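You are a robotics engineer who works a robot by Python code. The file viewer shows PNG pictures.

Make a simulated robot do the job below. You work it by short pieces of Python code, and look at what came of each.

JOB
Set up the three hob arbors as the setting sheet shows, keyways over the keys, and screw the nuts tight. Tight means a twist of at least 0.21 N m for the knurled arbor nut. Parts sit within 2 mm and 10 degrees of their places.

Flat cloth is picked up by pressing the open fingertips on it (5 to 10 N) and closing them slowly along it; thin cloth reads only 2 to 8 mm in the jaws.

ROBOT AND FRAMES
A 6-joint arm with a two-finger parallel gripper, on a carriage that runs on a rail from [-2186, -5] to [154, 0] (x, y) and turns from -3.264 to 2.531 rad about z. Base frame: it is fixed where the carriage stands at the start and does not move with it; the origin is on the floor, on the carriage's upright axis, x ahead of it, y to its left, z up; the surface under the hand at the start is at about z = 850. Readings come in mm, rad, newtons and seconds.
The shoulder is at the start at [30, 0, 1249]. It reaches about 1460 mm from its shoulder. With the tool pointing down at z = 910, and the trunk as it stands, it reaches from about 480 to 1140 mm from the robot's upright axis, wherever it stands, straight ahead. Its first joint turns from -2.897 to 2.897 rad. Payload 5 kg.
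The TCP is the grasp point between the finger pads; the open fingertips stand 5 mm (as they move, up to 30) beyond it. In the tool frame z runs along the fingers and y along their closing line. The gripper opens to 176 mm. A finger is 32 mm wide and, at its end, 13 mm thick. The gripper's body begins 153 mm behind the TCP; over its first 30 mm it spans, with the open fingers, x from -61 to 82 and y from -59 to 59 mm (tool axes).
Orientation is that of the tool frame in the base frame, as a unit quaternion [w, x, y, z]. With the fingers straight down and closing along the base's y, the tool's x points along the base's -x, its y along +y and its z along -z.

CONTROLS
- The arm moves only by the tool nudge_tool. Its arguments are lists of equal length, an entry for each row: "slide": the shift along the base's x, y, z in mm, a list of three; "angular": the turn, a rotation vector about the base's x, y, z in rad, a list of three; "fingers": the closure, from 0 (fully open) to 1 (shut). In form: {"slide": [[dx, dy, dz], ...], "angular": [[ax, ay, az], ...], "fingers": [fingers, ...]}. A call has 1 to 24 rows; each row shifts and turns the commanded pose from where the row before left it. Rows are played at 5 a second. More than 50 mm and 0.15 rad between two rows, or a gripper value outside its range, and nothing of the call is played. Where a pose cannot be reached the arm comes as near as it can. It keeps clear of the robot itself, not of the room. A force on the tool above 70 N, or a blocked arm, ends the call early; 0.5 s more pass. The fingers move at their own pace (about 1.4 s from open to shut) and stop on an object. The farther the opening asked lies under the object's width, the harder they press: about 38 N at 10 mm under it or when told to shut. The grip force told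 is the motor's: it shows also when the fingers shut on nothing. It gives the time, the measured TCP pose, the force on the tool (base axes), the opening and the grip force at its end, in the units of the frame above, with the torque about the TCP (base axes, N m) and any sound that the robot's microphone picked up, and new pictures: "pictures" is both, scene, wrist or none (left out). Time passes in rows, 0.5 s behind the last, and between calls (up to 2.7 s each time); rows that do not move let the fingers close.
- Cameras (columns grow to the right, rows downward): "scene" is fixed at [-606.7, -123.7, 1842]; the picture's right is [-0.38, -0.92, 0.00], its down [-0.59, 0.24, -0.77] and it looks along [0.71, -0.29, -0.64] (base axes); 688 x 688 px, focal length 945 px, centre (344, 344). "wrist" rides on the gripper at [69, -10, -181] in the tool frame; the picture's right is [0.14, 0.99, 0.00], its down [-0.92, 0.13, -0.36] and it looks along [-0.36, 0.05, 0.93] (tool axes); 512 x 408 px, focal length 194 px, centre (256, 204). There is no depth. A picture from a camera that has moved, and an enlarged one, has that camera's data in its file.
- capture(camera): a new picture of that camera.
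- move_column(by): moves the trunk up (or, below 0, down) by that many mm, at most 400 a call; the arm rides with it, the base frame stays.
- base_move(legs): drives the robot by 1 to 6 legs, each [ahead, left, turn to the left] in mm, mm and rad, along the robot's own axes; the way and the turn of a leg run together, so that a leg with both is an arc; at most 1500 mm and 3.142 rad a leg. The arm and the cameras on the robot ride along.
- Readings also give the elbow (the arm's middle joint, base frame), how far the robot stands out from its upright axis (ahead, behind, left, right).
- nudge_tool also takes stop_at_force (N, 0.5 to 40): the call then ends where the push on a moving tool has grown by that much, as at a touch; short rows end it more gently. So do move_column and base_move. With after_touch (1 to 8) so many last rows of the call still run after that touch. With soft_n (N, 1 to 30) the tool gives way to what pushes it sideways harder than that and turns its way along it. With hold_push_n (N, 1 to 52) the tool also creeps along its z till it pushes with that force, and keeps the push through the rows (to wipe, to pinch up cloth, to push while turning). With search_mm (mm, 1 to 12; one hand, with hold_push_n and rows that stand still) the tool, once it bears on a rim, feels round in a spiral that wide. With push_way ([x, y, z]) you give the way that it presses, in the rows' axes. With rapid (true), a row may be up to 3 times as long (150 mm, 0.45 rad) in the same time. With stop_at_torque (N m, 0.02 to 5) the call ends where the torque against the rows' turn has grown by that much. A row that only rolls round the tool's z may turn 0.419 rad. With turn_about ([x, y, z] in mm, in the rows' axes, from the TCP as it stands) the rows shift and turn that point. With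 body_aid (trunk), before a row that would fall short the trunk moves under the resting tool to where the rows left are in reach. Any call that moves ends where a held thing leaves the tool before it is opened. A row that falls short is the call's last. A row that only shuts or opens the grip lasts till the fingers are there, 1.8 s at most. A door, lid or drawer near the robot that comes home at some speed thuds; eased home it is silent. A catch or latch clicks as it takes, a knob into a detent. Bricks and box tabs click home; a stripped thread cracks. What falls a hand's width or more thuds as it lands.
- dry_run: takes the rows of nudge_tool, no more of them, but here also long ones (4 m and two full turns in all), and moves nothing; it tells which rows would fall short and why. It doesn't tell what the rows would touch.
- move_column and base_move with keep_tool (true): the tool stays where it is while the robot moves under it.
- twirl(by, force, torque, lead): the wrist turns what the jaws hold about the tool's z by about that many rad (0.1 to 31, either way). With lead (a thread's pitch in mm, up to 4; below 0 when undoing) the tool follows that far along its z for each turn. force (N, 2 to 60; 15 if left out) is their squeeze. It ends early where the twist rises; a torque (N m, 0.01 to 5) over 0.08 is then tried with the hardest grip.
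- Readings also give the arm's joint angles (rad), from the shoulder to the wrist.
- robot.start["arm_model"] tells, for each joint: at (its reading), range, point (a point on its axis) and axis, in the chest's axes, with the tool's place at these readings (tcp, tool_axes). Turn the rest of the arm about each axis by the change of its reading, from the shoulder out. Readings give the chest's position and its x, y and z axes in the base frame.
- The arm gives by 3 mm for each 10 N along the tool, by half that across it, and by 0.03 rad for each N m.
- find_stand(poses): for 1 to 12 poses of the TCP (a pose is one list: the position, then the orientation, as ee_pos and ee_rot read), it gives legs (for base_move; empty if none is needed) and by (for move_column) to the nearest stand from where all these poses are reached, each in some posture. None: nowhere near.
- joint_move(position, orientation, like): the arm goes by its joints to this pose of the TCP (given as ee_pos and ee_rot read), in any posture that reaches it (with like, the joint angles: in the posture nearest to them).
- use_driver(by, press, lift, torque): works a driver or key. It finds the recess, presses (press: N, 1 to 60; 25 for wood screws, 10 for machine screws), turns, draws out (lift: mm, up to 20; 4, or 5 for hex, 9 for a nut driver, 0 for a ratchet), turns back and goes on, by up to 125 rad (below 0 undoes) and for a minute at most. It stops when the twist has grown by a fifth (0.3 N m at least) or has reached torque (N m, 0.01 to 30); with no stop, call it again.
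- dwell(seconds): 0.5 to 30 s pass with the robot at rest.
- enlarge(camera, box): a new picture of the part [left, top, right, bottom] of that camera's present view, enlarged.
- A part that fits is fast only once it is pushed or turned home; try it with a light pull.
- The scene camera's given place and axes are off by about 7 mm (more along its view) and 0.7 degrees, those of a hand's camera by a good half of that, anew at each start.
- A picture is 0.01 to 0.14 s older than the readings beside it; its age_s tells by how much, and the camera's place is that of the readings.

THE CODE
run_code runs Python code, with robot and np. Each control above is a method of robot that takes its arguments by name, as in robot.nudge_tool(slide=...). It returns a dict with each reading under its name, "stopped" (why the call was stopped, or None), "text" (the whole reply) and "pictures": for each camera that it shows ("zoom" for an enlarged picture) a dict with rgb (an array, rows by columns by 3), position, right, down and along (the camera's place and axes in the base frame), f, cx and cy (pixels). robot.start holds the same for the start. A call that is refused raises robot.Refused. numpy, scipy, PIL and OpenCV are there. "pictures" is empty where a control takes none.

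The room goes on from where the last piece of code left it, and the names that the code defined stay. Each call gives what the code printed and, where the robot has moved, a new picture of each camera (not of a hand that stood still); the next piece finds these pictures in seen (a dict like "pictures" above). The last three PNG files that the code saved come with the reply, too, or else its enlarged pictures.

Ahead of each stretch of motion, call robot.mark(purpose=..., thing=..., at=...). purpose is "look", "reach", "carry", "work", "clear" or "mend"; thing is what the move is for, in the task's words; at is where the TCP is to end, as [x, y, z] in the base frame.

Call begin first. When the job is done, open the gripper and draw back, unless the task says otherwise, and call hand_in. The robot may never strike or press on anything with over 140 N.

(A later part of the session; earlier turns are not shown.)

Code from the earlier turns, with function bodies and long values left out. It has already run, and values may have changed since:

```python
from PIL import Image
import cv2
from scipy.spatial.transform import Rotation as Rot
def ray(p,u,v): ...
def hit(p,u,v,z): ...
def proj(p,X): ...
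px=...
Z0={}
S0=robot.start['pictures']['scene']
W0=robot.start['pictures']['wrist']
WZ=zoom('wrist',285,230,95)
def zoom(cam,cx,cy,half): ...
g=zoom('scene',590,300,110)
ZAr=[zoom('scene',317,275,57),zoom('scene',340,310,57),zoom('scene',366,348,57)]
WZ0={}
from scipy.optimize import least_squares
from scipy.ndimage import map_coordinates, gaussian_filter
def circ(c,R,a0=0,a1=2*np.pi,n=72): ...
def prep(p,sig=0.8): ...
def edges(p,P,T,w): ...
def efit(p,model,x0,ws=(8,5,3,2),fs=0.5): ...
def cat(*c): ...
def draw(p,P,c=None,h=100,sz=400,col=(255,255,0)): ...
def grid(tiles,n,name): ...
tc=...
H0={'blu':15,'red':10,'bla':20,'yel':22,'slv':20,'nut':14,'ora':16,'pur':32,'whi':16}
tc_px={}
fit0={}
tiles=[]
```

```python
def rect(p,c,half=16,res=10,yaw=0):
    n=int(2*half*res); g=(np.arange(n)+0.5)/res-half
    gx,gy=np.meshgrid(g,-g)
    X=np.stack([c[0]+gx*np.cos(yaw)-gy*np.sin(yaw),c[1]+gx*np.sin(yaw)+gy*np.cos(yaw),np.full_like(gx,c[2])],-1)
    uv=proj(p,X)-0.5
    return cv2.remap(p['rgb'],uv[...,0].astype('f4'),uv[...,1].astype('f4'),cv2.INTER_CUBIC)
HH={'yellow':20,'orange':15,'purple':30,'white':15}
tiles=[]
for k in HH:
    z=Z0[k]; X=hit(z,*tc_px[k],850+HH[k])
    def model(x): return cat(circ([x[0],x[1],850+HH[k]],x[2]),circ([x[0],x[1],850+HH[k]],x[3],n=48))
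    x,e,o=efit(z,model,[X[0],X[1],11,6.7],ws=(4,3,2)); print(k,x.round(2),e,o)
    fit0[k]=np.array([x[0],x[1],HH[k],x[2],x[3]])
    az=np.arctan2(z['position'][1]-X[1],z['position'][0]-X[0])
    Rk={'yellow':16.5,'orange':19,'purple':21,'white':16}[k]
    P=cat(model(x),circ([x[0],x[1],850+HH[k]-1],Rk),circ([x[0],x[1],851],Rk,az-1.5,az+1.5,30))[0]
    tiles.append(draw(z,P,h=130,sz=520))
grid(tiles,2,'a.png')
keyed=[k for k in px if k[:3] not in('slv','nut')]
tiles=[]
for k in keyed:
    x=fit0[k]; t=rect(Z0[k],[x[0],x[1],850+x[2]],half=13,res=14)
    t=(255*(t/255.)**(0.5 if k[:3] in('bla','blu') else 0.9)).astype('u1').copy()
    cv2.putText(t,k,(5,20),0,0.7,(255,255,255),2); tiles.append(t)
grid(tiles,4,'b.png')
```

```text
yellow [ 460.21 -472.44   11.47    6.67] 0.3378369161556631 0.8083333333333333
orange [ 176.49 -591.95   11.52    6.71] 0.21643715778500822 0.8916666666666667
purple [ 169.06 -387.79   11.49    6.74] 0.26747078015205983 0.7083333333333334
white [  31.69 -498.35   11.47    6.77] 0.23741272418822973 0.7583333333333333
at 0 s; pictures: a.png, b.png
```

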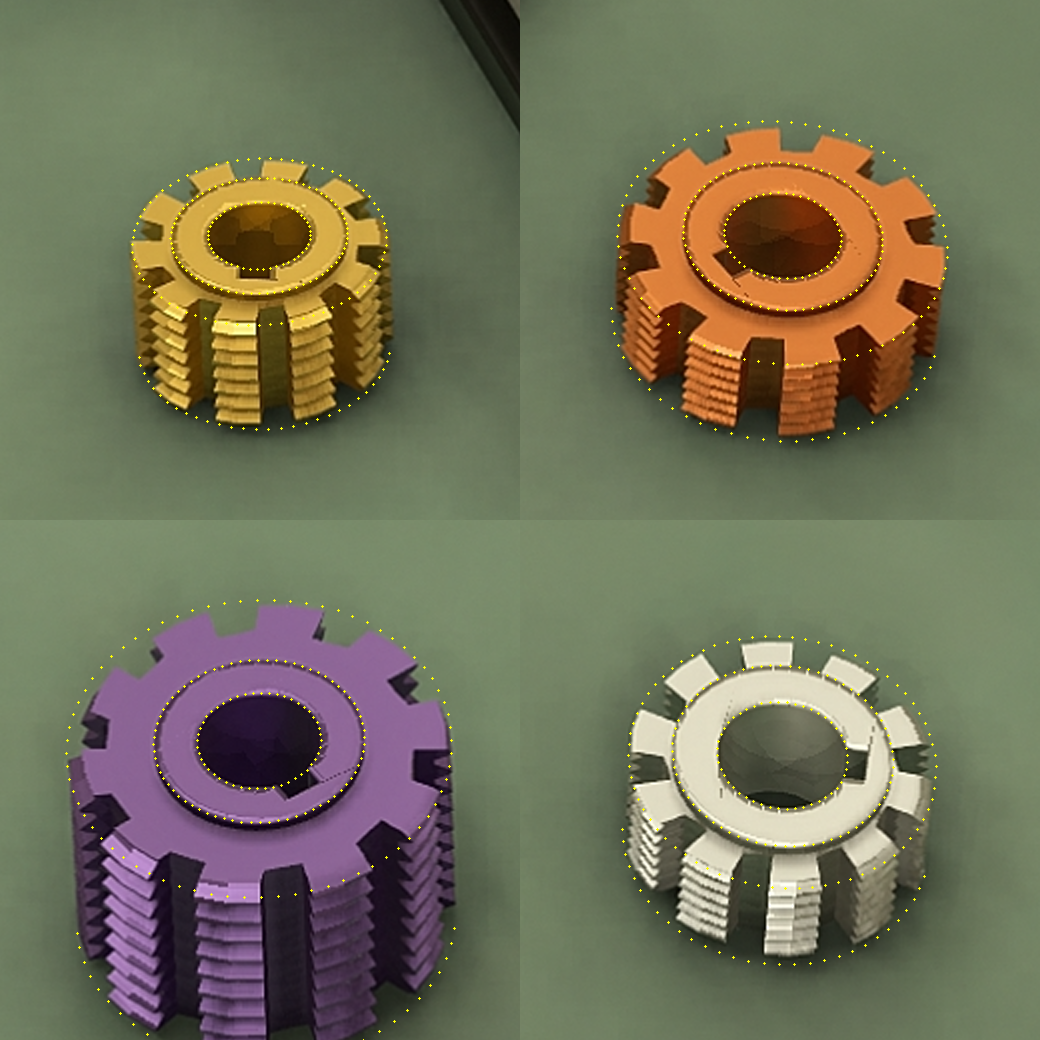

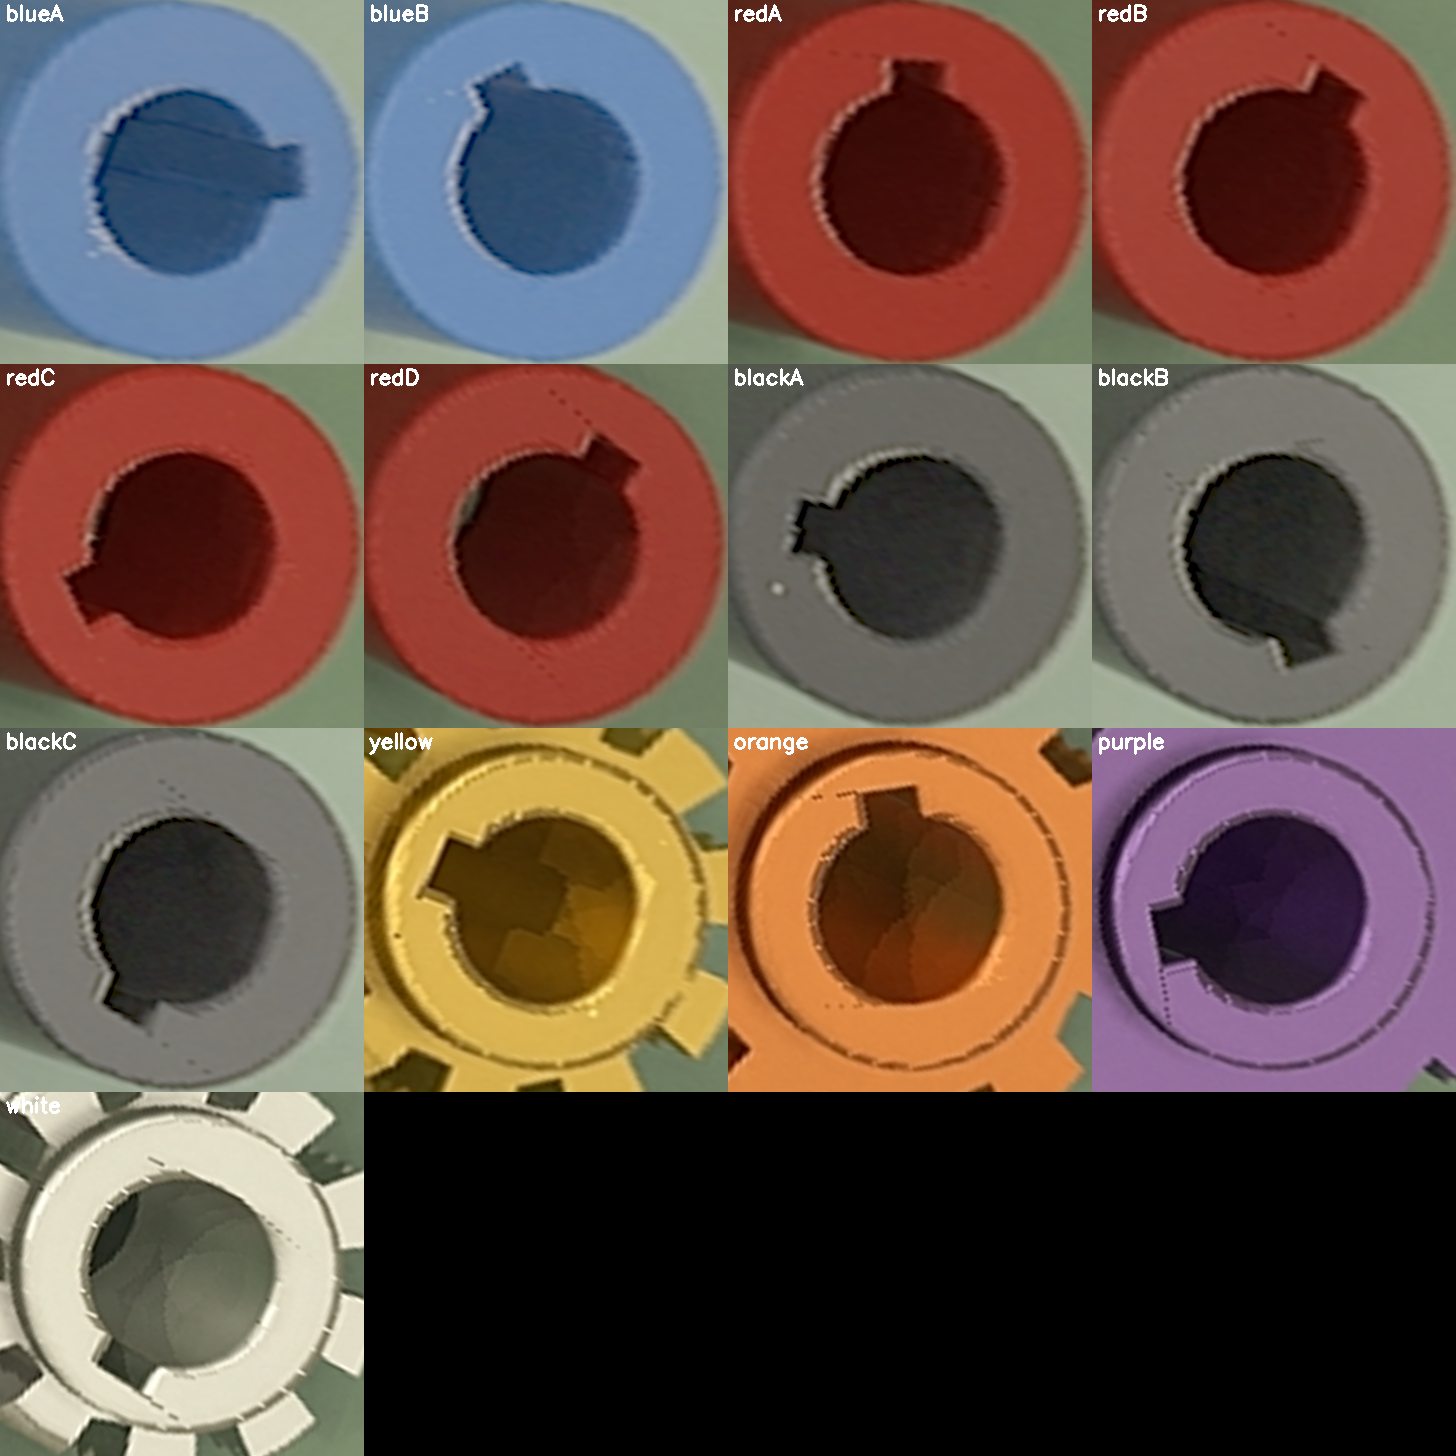

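```python
def seg(a,b,n=8):
    a=np.array(a,float);b=np.array(b,float); t=(np.arange(n)+0.5)/n
    return a+(b-a)*t[:,None], np.tile((b-a)/np.linalg.norm(b-a),(n,1))
def notch(c,th,w=3.95,d=8.65,r=6.65):
    e=np.array([np.cos(th),np.sin(th),0]); n=np.array([-e[1],e[0],0]); c=np.array(c,float)
    return cat(seg(c+e*6.8+n*w/2,c+e*(d-.3)+n*w/2,10),seg(c+e*6.8-n*w/2,c+e*(d-.3)-n*w/2,10),seg(c+e*d+n*(w/2-.3),c+e*d-n*(w/2-.3),10))
k0={'blueA':5,'blueB':114,'redA':87,'redB':58,'redC':211,'redD':51,'blackA':173,'blackB':288,'blackC':244,'yellow':158,'orange':100,'purple':191,'white':240}
kw0={};tiles=[]
for k in keyed:
    x=fit0[k]; c=[x[0],x[1],850+x[2]]
    def model(y): return cat(notch([c[0]+y[3],c[1]+y[4],c[2]],y[0],y[1],y[2]),circ([c[0]+y[3],c[1]+y[4],c[2]],y[5],y[0]+0.45,y[0]+2*np.pi-0.45,40))
    y,e,o=efit(Z0[k],model,[np.radians(k0[k]),3.95,8.65,0,0,6.65],ws=(3,2,1.5))
    kw0[k]=y[0]; print(k,round(np.degrees(y[0]),1),y[1:].round(2),round(e,2),round(o,2))
    tiles.append(draw(Z0[k],model(y)[0],h=45,sz=320))
grid(tiles,5,'a.png')
# fixture corners
ZF=[zoom('scene',310,300,57),zoom('scene',372,390,57)]
Image.fromarray(np.hstack([z['rgb'] for z in ZF])).save('b.png')
```

```text
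blueA 6.1 [ 3.9   8.35  0.23 -0.05  6.59] 0.02 1.0
blueB 115.2 [3.74 8.63 0.15 0.   6.59] 0.04 1.0
redA 87.4 [ 3.54  8.77  0.16 -0.11  6.56] 0.03 1.0
redB 56.0 [ 3.61  8.8   0.05 -0.08  6.58] 0.2 1.0
redC 207.5 [ 3.85  8.66  0.08 -0.01  6.64] 0.04 1.0
redD 53.6 [ 3.75  8.77  0.05 -0.06  6.65] 0.09 0.96
blackA 169.8 [ 3.98  8.56  0.16 -0.07  6.59] 0.24 1.0
blackB 287.3 [ 3.65  8.63  0.1  -0.02  6.62] 0.03 0.99
blackC 239.6 [3.64 8.82 0.08 0.02 6.61] 0.22 1.0
yellow 155.8 [3.99 8.63 0.08 0.01 6.7 ] 0.02 0.94
orange 100.2 [ 3.95  8.82  0.04 -0.04  6.71] 0.14 0.97
purple 193.8 [ 4.03  8.7   0.02 -0.    6.74] 0.1 0.99
white 238.7 [3.81 8.81 0.01 0.04 6.77] 0.09 0.91
at 0 s; pictures: a.png, b.png
```

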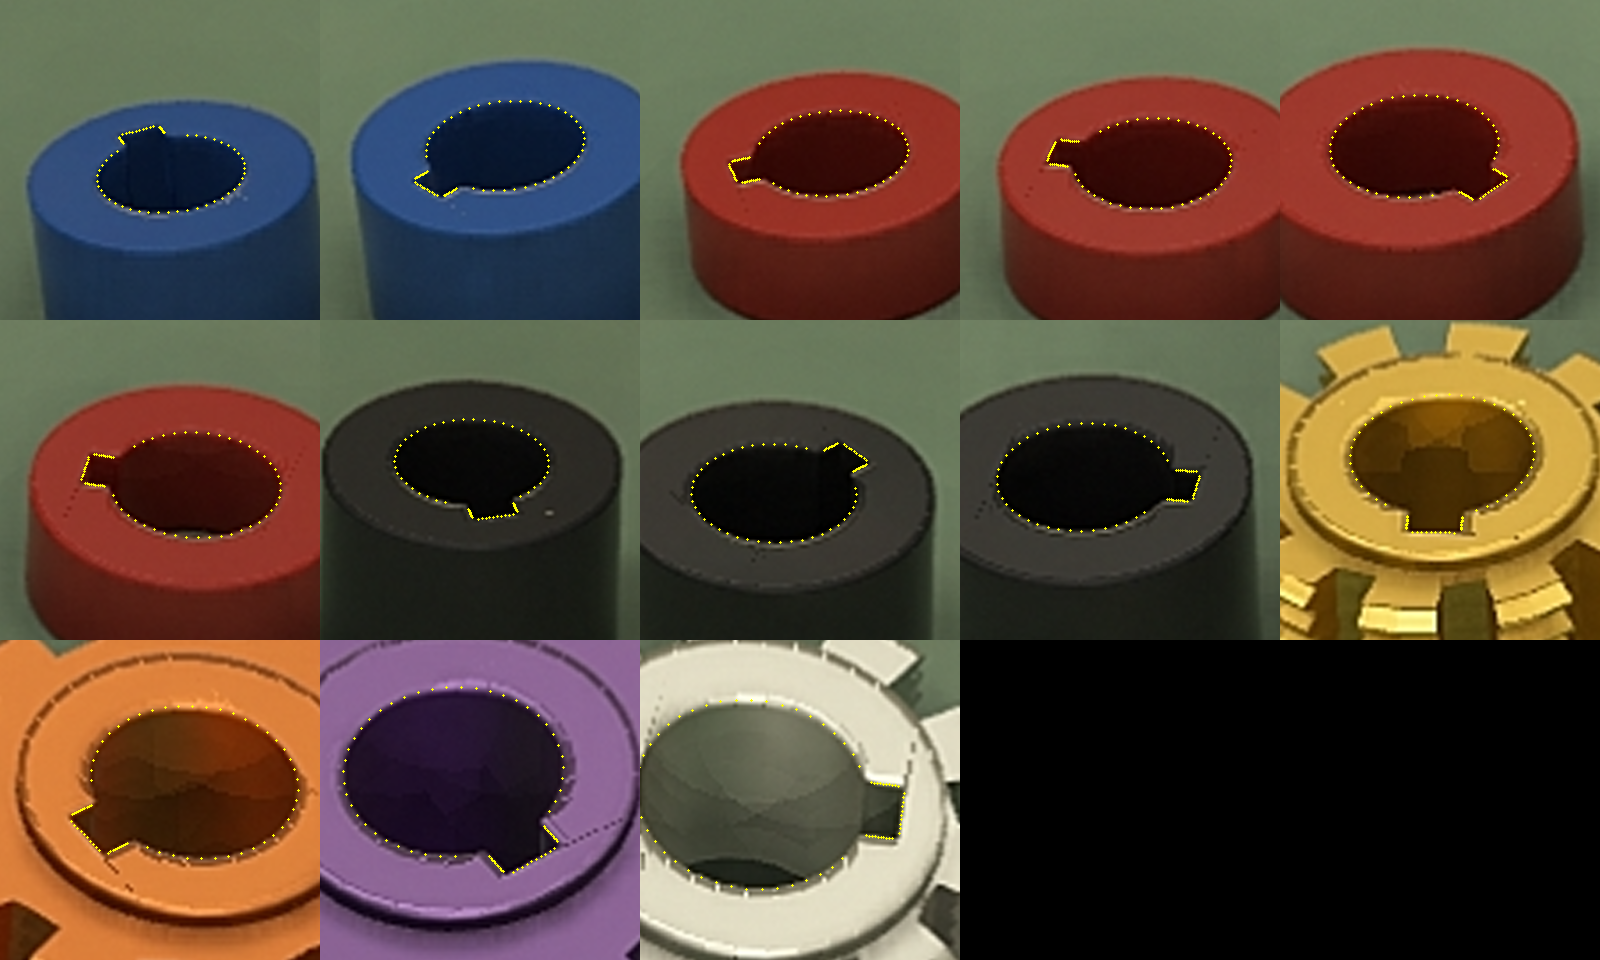

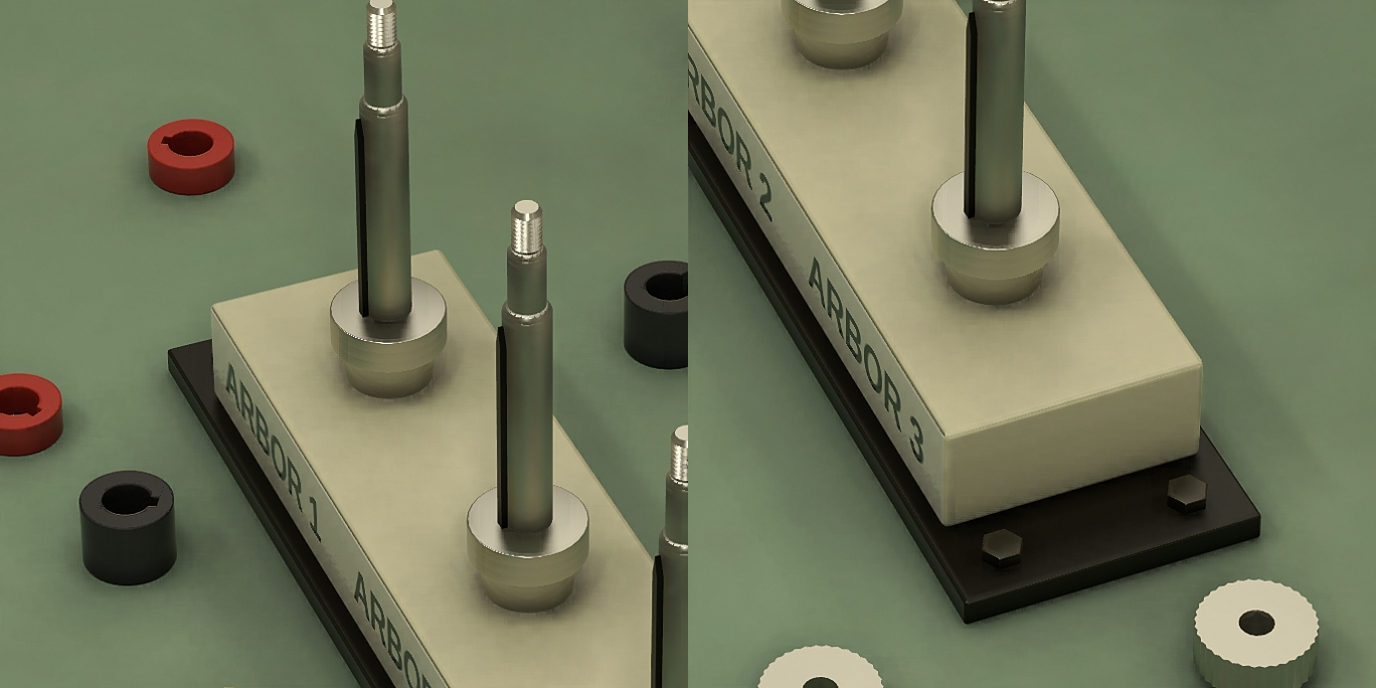

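```python
a=hit(ZF[1],280,623,850);b=hit(ZF[1],572,535,850);c=hit(ZF[0],168,370,850)
print(a,b,c,np.degrees(np.arctan2(*(c-a)[1::-1])),np.degrees(np.arctan2(*(a-b)[1::-1])),np.linalg.norm(a-b),np.linalg.norm(c-a))
def zat(p,u,v,xy):
    d=ray(p,u,v);o=np.array(p['position']); t=((np.array(xy[:2])-o[:2])@d[:2])/(d[:2]@d[:2]); return (o+d*t)[2]
print('plate top',zat(ZF[1],280,605,a))
bb=hit(ZF[1],259,526,856); zt=zat(ZF[1],259,437,bb); print('block',bb,zt)
cs=[hit(ZF[1],259,437,zt),hit(ZF[1],514,360,zt),hit(ZF[0],211,305,zt),hit(ZF[0],440,250,zt)]
print(np.round(cs,1)); m0=(cs[0]+cs[1])/2;m1=(cs[2]+cs[3])/2; print(m0,m1,np.degrees(np.arctan2(*(m1-m0)[1::-1])))
def Ac(i,u,v): return np.array([264+(u-400*i)/2.5,110+v/2.5])
cc=[(206,876),(607,877),(999,884)]; tp=[(187,107),(604,90),(1014,82)]
for zc in (900,902,904,906,908):
    print(zc,[hit(ZAr[i],*Ac(i,*cc[i]),zc)[:2].round(1) for i in range(3)], 'centre',((m0+m1)/2)[:2].round(1))
```

```text
[ 287.91249029 -520.79883167  850.        ] [ 288.29562202 -599.52775768  850.        ] [ 633.42748521 -517.94763047  850.        ] 0.4727959417407863 90.27882582117105 78.72985826032412 345.52675882522334
plate top 856.1825366782242
block [ 315.14297216 -526.79798887  856.        ] 886.1497942850149
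[[ 315.3 -526.5  886.1]
 [ 316.6 -595.4  886.1]
 [ 611.8 -524.7  886.1]
 [ 611.6 -593.4  886.1]]
[ 315.90384503 -560.9751253   886.14979429] [ 611.70416517 -559.05256457  886.14979429] 0.3723899432251687
900 [array([ 573.6, -563.4]), array([ 473.2, -563.7]), array([ 373. , -564.2])] centre [ 463.8 -560. ]
902 [array([ 571.1, -562.4]), array([ 470.9, -562.7]), array([ 370.9, -563.2])] centre [ 463.8 -560. ]
904 [array([ 568.6, -561.5]), array([ 468.6, -561.8]), array([ 368.8, -562.3])] centre [ 463.8 -560. ]
906 [array([ 566.1, -560.6]), array([ 466.3, -560.9]), array([ 366.7, -561.4])] centre [ 463.8 -560. ]
908 [array([ 563.5, -559.6]), array([ 464. , -559.9]), array([ 364.6, -560.4])] centre [ 463.8 -560. ]
at 0 s; pictures: none, as the robot has not moved
```

```python
arb0=[];tiles=[]
for i in range(3):
    z=ZAr[i]; X=hit(z,*Ac(i,*cc[i]),908); az=np.arctan2(z['position'][1]-X[1],z['position'][0]-X[0])
    def model(x): return circ([x[0],x[1],908],x[2],az-2.5,az+2.5,80)
    x,e,o=efit(z,model,[X[0],X[1],16],ws=(4,3,2))
    ztip=zat(z,*Ac(i,*tp[i]),x); 
    def m2(y): return circ([y[0],y[1],ztip],y[2],n=36)
    y,e2,o2=efit(z,m2,[x[0],x[1],3],ws=(3,2,1.5))
    print(x.round(2),e,o,round(ztip,2),y.round(2)); arb0.append((x,ztip,y))
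    c=np.array([x[0],x[1],908.]); th=np.radians(90.4); e=np.array([np.cos(th),np.sin(th),0]); n=np.array([-e[1],e[0],0]); up=np.array([0,0,1.])
    P=[model(x),m2(y),circ(c,6.5,az-1.57,az+1.57,20),circ(c+up*68,6.5,az-1.57,az+1.57,20),circ(c+up*86,5,az-1.57,az+1.57,20)]
    for s in(-1,1):
        P.append(seg(c+e*8.2+n*1.5*s,c+e*8.2+n*1.5*s+up*60,20))
    P.append(seg(c+e*6.3+n*1.5,c+e*6.3+n*1.5+up*60,20))
    t=draw(z,cat(*P)[0],c=np.array([344,350]),h=240,sz=1440)
    tiles.append(t[:,480:960])
grid(tiles,3,'a.png')
```

```text
[ 564.52 -559.97   15.69] 0.5642708312375468 0.9625 1007.7 [ 564.64 -559.93    2.93]
[ 464.72 -560.33   15.49] 0.15543367289590734 0.8875 1008.26 [ 464.79 -560.24    2.94]
[ 365.44 -560.9    15.53] 0.20130747049045783 0.9875 1008.33 [ 365.5  -560.79    2.96]
at 0 s; pictures: a.png
```

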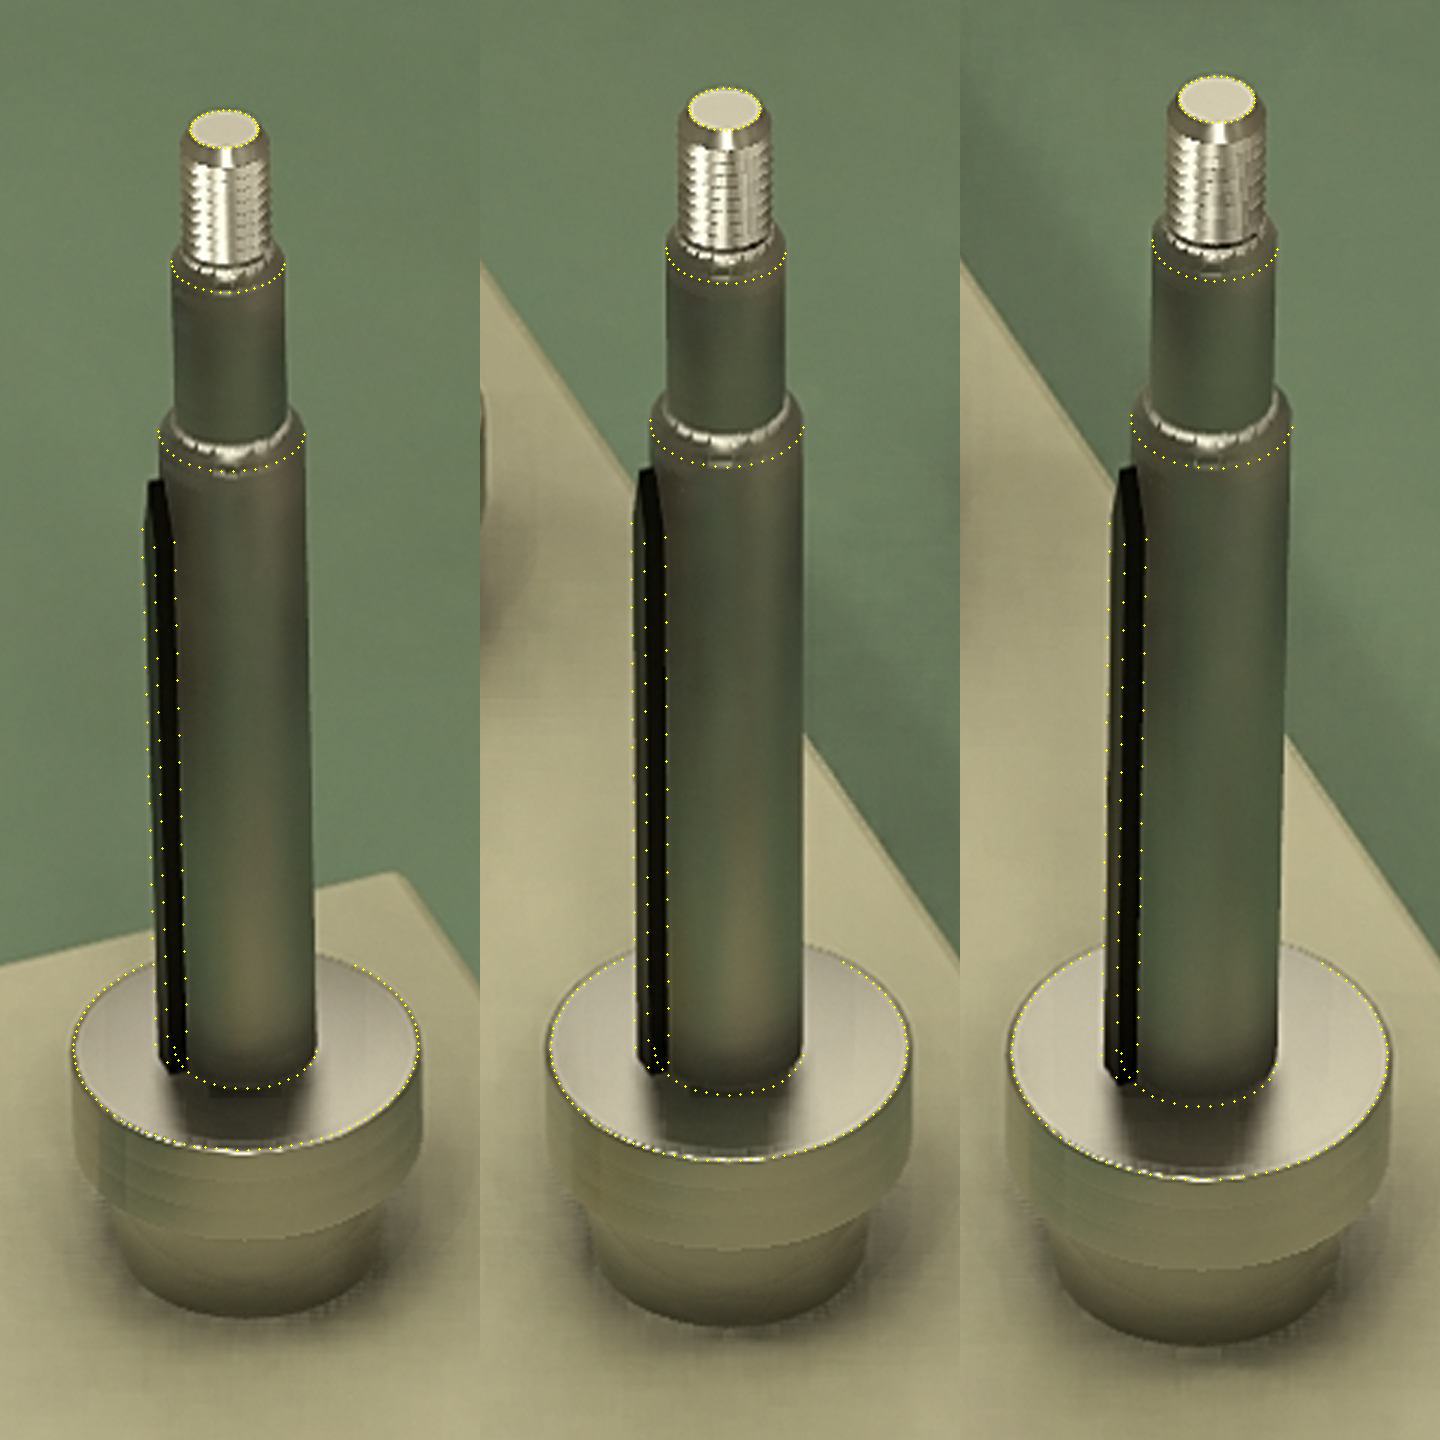

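```python
CAL={'scene':np.zeros(6),'wrist':np.zeros(6)}
def Rm(p): return np.stack([p['right'],p['down'],p['along']],1).astype(float)
def ortho(R): u,_,v=np.linalg.svd(R); return u@v
def kind(p): return 'scene' if abs(p['position'][2]-1842)<1 and abs(p['position'][0]+606.7)<1 else 'wrist'
def T(p,d=None):
    d=CAL[kind(p)] if d is None else d
    R=ortho(Rm(p)); R2=R@Rot.from_rotvec(d[3:]).as_matrix()
    q=dict(p); q.update(position=np.array(p['position'])+R@d[:3],right=R2[:,0],down=R2[:,1],along=R2[:,2]); return q
HT={k:{'blu':15,'red':10,'bla':20,'yel':20,'slv':18,'nut':14,'ora':15,'pur':30,'whi':15}[k[:3]] for k in px}
RAD={'blu':(12.85,6.65),'red':(12.85,6.65),'bla':(12.85,6.65),'slv':(10.5,6.05),'nut':(14.75,4.3)}
def rads(k):
    if k[:3]=='tip': return (2.95,)
    if k[:3]=='col': return (15.6,)
    return RAD.get(k[:3],(11.55,6.72))
def facefit(q,k,X,ws=(5,3,2,1.5),freez=False):
    rs=rads(k)
    def model(x): return cat(*[circ([x[0],x[1],X[2]],r*x[2],n=60) for r in rs])
    x,e,o=efit(q,model,[X[0],X[1],1.0],ws=ws)
    return np.array([x[0],x[1],X[2]]),x[2],e,o,model(x)[0]
OBS=[]
def addobs(p,k,uv,sig,view):
    OBS.append(dict(kind=kind(p),pos=np.array(p['position'],float),R=ortho(Rm(p)),k=k,n=np.array([(uv[0]-p['cx'])/p['f'],(uv[1]-p['cy'])/p['f']]),sig=sig/p['f'],view=view))
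POS={}
tiles=[]
for k in px:
    X=hit(Z0[k],*tc_px[k],850+HT[k]); X,sc,e,o,P=facefit(Z0[k],k,X,ws=(3,2,1.5)); POS[k]=X
    addobs(Z0[k],k,proj(Z0[k],X),0.3,'s0'); print(k,X.round(2),round(sc,3),round(e,2))
for i in range(3):
    x,zt_,y=arb0[i]
    POS['col%d'%(i+1)]=np.array([x[0],x[1],908]); POS['tip%d'%(i+1)]=np.array([y[0],y[1],zt_])
    addobs(ZAr[i],'col%d'%(i+1),proj(ZAr[i],POS['col%d'%(i+1)]),0.6,'s0'); addobs(ZAr[i],'tip%d'%(i+1),proj(ZAr[i],POS['tip%d'%(i+1)]),0.3,'s0')
for k,z in WZ0.items():
    kk='col3' if k=='arb3' else k
    c=proj(z,POS[kk]); tiles.append(draw(z,cat(*[circ(POS[kk],r,n=30) for r in rads(kk)])[0],c=c,h=60,sz=360)); print(k,c.round(1))
grid(tiles,4,'a.png')
```

```text
blueA [ 967.52 -420.15  865.  ] 0.996 0.25
blueB [ 804.81 -392.06  865.  ] 0.999 0.23
redA [ 827.18 -475.38  860.  ] 0.997 0.26
redB [ 723.37 -557.52  860.  ] 0.998 0.25
redC [ 624.03 -469.73  860.  ] 1.001 0.23
redD [ 502.52 -697.34  860.  ] 1.0 0.22
blackA [ 712.4 -734.6  870. ] 0.995 0.28
blackB [ 590.96 -655.51  870.  ] 0.995 0.25
blackC [ 558.26 -480.25  870.  ] 0.996 0.23
yellow [ 460.29 -472.46  870.  ] 0.998 0.21
slvA [ 350.89 -381.08  868.  ] 0.994 0.04
slvB [ 278.79 -672.53  868.  ] 0.992 0.06
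slvC [ -65.13 -555.22  868.  ] 0.996 0.02
nutA [ 299.61 -421.07  864.  ] 0.997 0.02
nutB [ 268.29 -474.27  864.  ] 0.996 0.13
nutC [ 248.97 -579.27  864.  ] 0.997 0.13
orange [ 176.51 -591.96  865.  ] 0.998 0.24
purple [ 169.08 -387.8   880.  ] 0.998 0.2
white [  31.71 -498.31  865.  ] 0.998 0.28
slvC [284.2 151. ]
white [287.5 165.9]
orange [282.  173.6]
purple [293.4 178.8]
nutC [277.3 168.8]
nutB [282.6 176.1]
nutA [282.6 176.2]
slvA [284.2 186.9]
slvB [276.2 170.5]
yellow [280.3 194.3]
arb3 [274.7 177.9]
at 0 s; pictures: a.png
```

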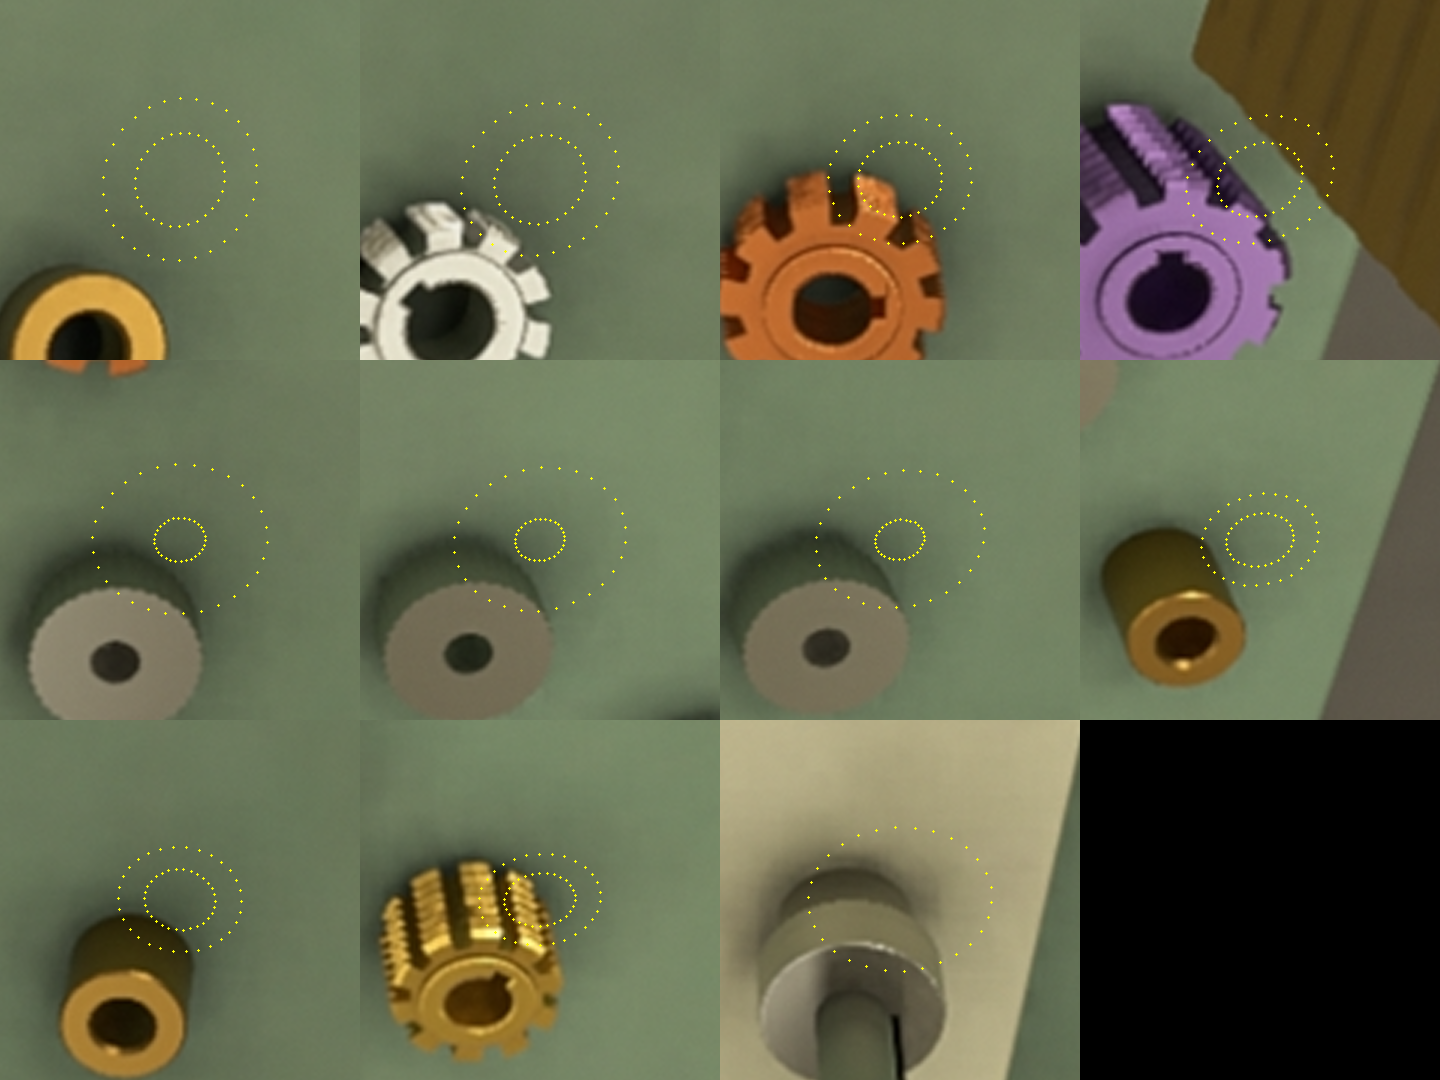

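```python
hc={'slvC':(89,344),'white':(90,323),'orange':(112,309),'purple':(89,297),'nutC':(115,302),'nutB':(109,293),'nutA':(106,288),'slvA':(106,277),'slvB':(123,304),'yellow':(117,281),'arb3':(132,290)}
tiles=[]
for k,z in WZ0.items():
    kk='col3' if k=='arb3' else k
    uv=proj(z,POS[kk])+(np.array(hc[k])-180)/3
    X=hit(z,*uv,POS[kk][2]); X,sc,e,o,P=facefit(z,kk,X,ws=(3,2,1.5))
    print(k,(X-POS[kk]).round(2),round(sc,3),round(e,2),round(o,2)); tiles.append(draw(z,P,h=45,sz=360))
    addobs(z,kk,proj(z,X),0.4 if k!='arb3' else 0.8,'w0')
grid(tiles,4,'a.png')
names=list(px)
ST={}
def unpack(x):
    ds,dw=x[:6],x[6:12]; zt,hc_,ht_=x[12:15]
    P={}
    for i,k in enumerate(names): P[k]=np.array([x[15+2*i],x[16+2*i],zt+HT[k]])
    o=15+2*len(names)
    for i in range(3):
        P['col%d'%(i+1)]=np.array([x[o+2*i],x[o+2*i+1],zt+hc_]); P['tip%d'%(i+1)]=np.array([x[o+2*i],x[o+2*i+1],zt+ht_])
    return ds,dw,P
NB=15+2*len(names)+6
EXTRA=[]
def bundle(verbose=True):
    global XB
    views=sorted({o['view'] for o in OBS if o['kind']=='wrist'}); vi={v:i for i,v in enumerate(views)}
    x0=np.concatenate([XB[:NB],np.zeros(6*len(views))])
    def res(x,split=False):
        ds,dw,P=unpack(x); V=x[NB:].reshape(-1,6); Rs={'scene':Rot.from_rotvec(ds[3:]).as_matrix(),'wrist':Rot.from_rotvec(dw[3:]).as_matrix()}
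        RV=Rot.from_rotvec(V[:,3:]).as_matrix()
        r=[]
        for o in OBS:
            d=ds if o['kind']=='scene' else dw
            pos=o['pos']+o['R']@d[:3]; R=o['R']@Rs[o['kind']]
            if o['kind']=='wrist': pos=pos+V[vi[o['view']],:3]; R=RV[vi[o['view']]]@R
            c=R.T@(P[o['k']]-pos); r.append((c[:2]/c[2]-o['n'])/o['sig'])
        r=np.array(r)
        if split: return r
        pr=[ds[:3]/np.array([5,5,9]),ds[3:]/0.009,dw[:3]/3,dw[3:]/0.005,[(x[12]-850)/3,(x[13]-58)/2,(x[14]-x[13]-100.5)/2],(V[:,:3]/VS[0]).ravel(),(V[:,3:]/VS[1]).ravel()]
        for f in EXTRA: pr.append(np.atleast_1d(f(ds,dw,P,x)))
        return np.concatenate([r.ravel()]+[np.asarray(a,float) for a in pr])
    s=least_squares(res,x0,x_scale='jac'); s=least_squares(res,s.x,loss='soft_l1',f_scale=1.5,x_scale='jac'); XB=s.x
    ds,dw,P=unpack(XB); CAL['scene']=ds.copy(); CAL['wrist']=dw.copy(); POS.update(P)
    sd=np.sqrt(np.diag(np.linalg.inv(s.jac.T@s.jac))); r=res(XB,True); ST.update(sd=sd,r=r,V=dict(zip(views,XB[NB:].reshape(-1,6))))
    if verbose:
        print('scene',ds[:3].round(2),np.degrees(ds[3:]).round(3),'wrist',dw[:3].round(2),np.degrees(dw[3:]).round(3),'z',XB[12:15].round(2),'sd',sd[6:9].round(2),np.degrees(sd[9:12]).round(3),sd[12:15].round(2))
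        for v in sorted({o['view'] for o in OBS}):
            m=[i for i,o in enumerate(OBS) if o['view']==v]; print(v,len(m),'rms',np.sqrt((r[m]**2).mean()).round(2),(ST['V'][v]*[1,1,1,1e3,1e3,1e3]).round(2) if v in ST['V'] else '')
        print({k:P[k].round(2).tolist() for k in('tip1','tip2','tip3')},sd[NB-6:NB].round(2))
VS=[0.3,0.0007]
XB=np.concatenate([np.zeros(12),[850,58,158.3]]+[POS[k][:2] for k in names]+[POS['col%d'%i][:2] for i in(1,2,3)])
bundle()
for k in names: print(k,POS[k].round(1))
```

```text
slvC [24.17 -7.59  0.  ] 0.992 0.22 0.96
white [23.61 -7.66  0.  ] 0.958 0.5 0.79
orange [24.62 -7.12  0.  ] 0.951 0.27 0.96
purple [22.97 -8.19  0.  ] 0.969 0.35 0.69
nutC [25.67 -7.01  0.  ] 1.002 0.26 1.0
nutB [24.83 -7.12  0.  ] 0.994 0.25 1.0
nutA [24.69 -7.26  0.  ] 0.995 0.26 1.0
slvA [24.23 -7.46  0.  ] 1.047 0.07 0.46
slvB [27.13 -7.12  0.  ] 0.981 0.17 0.79
yellow [27.46 -6.57  0.  ] 0.977 0.26 0.84
arb3 [26.86 -4.05  0.  ] 1.011 0.23 0.72
scene [-1.14 -1.48  9.91] [ 0.484 -0.256 -0.124] wrist [ 0.17 -0.26 -2.68] [0.305 0.461 0.115] z [847.92  61.5  161.36] sd [2.74 2.78 3.09] [0.122 0.238 0.224] [3.   0.77 1.14]
s0 25 rms 0.23 
w0 11 rms 0.63 [-0.01  0.    0.02  0.1   0.1   0.  ]
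{'tip1': [587.4, -560.2, 1009.29], 'tip2': [486.65, -560.82, 1009.29], 'tip3': [386.09, -561.47, 1009.29]} [6.36 4.86 5.59 4.51 4.91 4.17]
blueA [1002.5 -419.9  862.9]
blueB [ 835.8 -391.9  862.9]
redA [ 859.3 -476.   857.9]
redB [ 753.9 -559.2  857.9]
redC [ 652.  -470.7  857.9]
redD [ 530.  -700.5  857.9]
blackA [ 744.2 -738.1  867.9]
blackB [ 619.7 -658.3  867.9]
blackC [ 585.1 -481.5  867.9]
yellow [ 485.5 -473.8  867.9]
slvA [ 373.8 -382.1  865.9]
slvB [ 302.7 -675.5  865.9]
slvC [ -45.4 -557.8  865.9]
nutA [ 322.1 -422.4  861.9]
nutB [ 290.8 -476.   861.9]
nutC [ 271.9 -581.6  861.9]
orange [ 198.6 -594.5  862.9]
purple [ 189.8 -389.3  877.9]
white [  51.9 -500.6  862.9]
at 0 s; pictures: a.png
```

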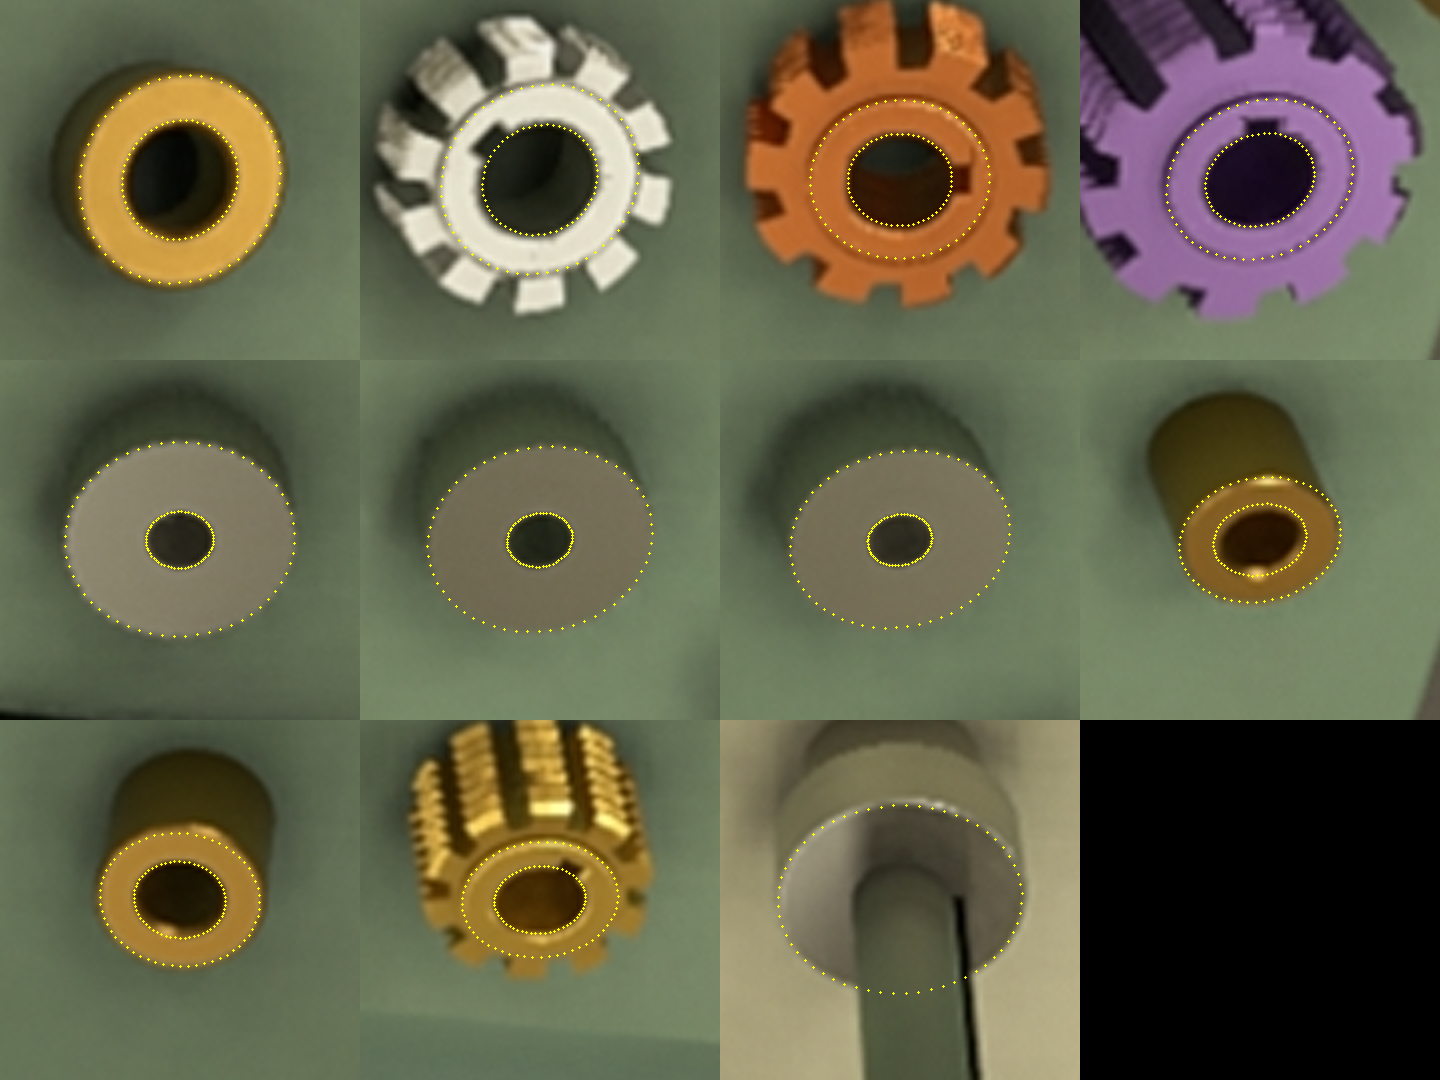

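```python
R0=np.diag([-1.,1,-1])
def Ryaw(psi): return Rot.from_rotvec([0,0,psi]).as_matrix()@R0
RC=R0.T@ortho(Rm(W0))   # camera axes in tool frame
OC=np.array([68.5,-10.0,-181.0])
def toolpose(p):
    R=ortho(Rm(p))@RC.T; return np.array(p['position'])-R@OC,R
def quat(R): q=Rot.from_matrix(R).as_quat(); return [q[3],q[0],q[1],q[2]]
def yawof(R,near=0):
    a=np.arctan2(-R[1,0],-R[0,0]); return a+2*np.pi*np.round((near-a)/(2*np.pi))
def dry(pos,psi):
    p,R=toolpose(robot.capture(camera='wrist')['pictures']['wrist'])
    up=np.array([pos[0],pos[1],1080])
    r=robot.dry_run(slide=[(up-p).tolist(),[0,0,pos[2]-1080]],angular=[[0,0,psi-yawof(R)],[0,0,0]],fingers=[0.7,0.7]); return r['text']
for k,psi in [('redB',-0.8),('blueA',-1.2),('blackA',0),('purple',0),('purple',-1),('slvA',-0.5),('nutA',-0.5),('white',0),('slvC',-0.5)]:
    print(k,dry([POS[k][0],POS[k][1],880],psi))
q=T(S0)
for u,v in [(398,263),(516,406),(570,390)]: print(hit(q,u,v,851).round())
print(robot.capture(camera='wrist')['text'])
```

```text
redB every row is in reach
blueA every row is in reach
blackA every row is in reach
purple would fall short: row 2 (row 2: joint 3 at its end (1 is at the shoulder); short by 160.0 mm and 0.0 rad; the last pose is in reach with the trunk moved by 100.0 mm; with body_aid the robot looks for a place from which the rows are in reach)
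purple would fall short: row 2 (row 2: joint 3 at its end (1 is at the shoulder); short by 160.0 mm and 0.0 rad; the last pose is in reach with the trunk moved by 100.0 mm; with body_aid the robot looks for a place from which the rows are in reach)
slvA every row is in reach
nutA every row is in reach
white every row is in reach
slvC every row is in reach
[ 696. -759.  851.]
[ 279. -765.  851.]
[ 279. -861.  851.]
taken
at 0 s; pictures: scene, wrist
```

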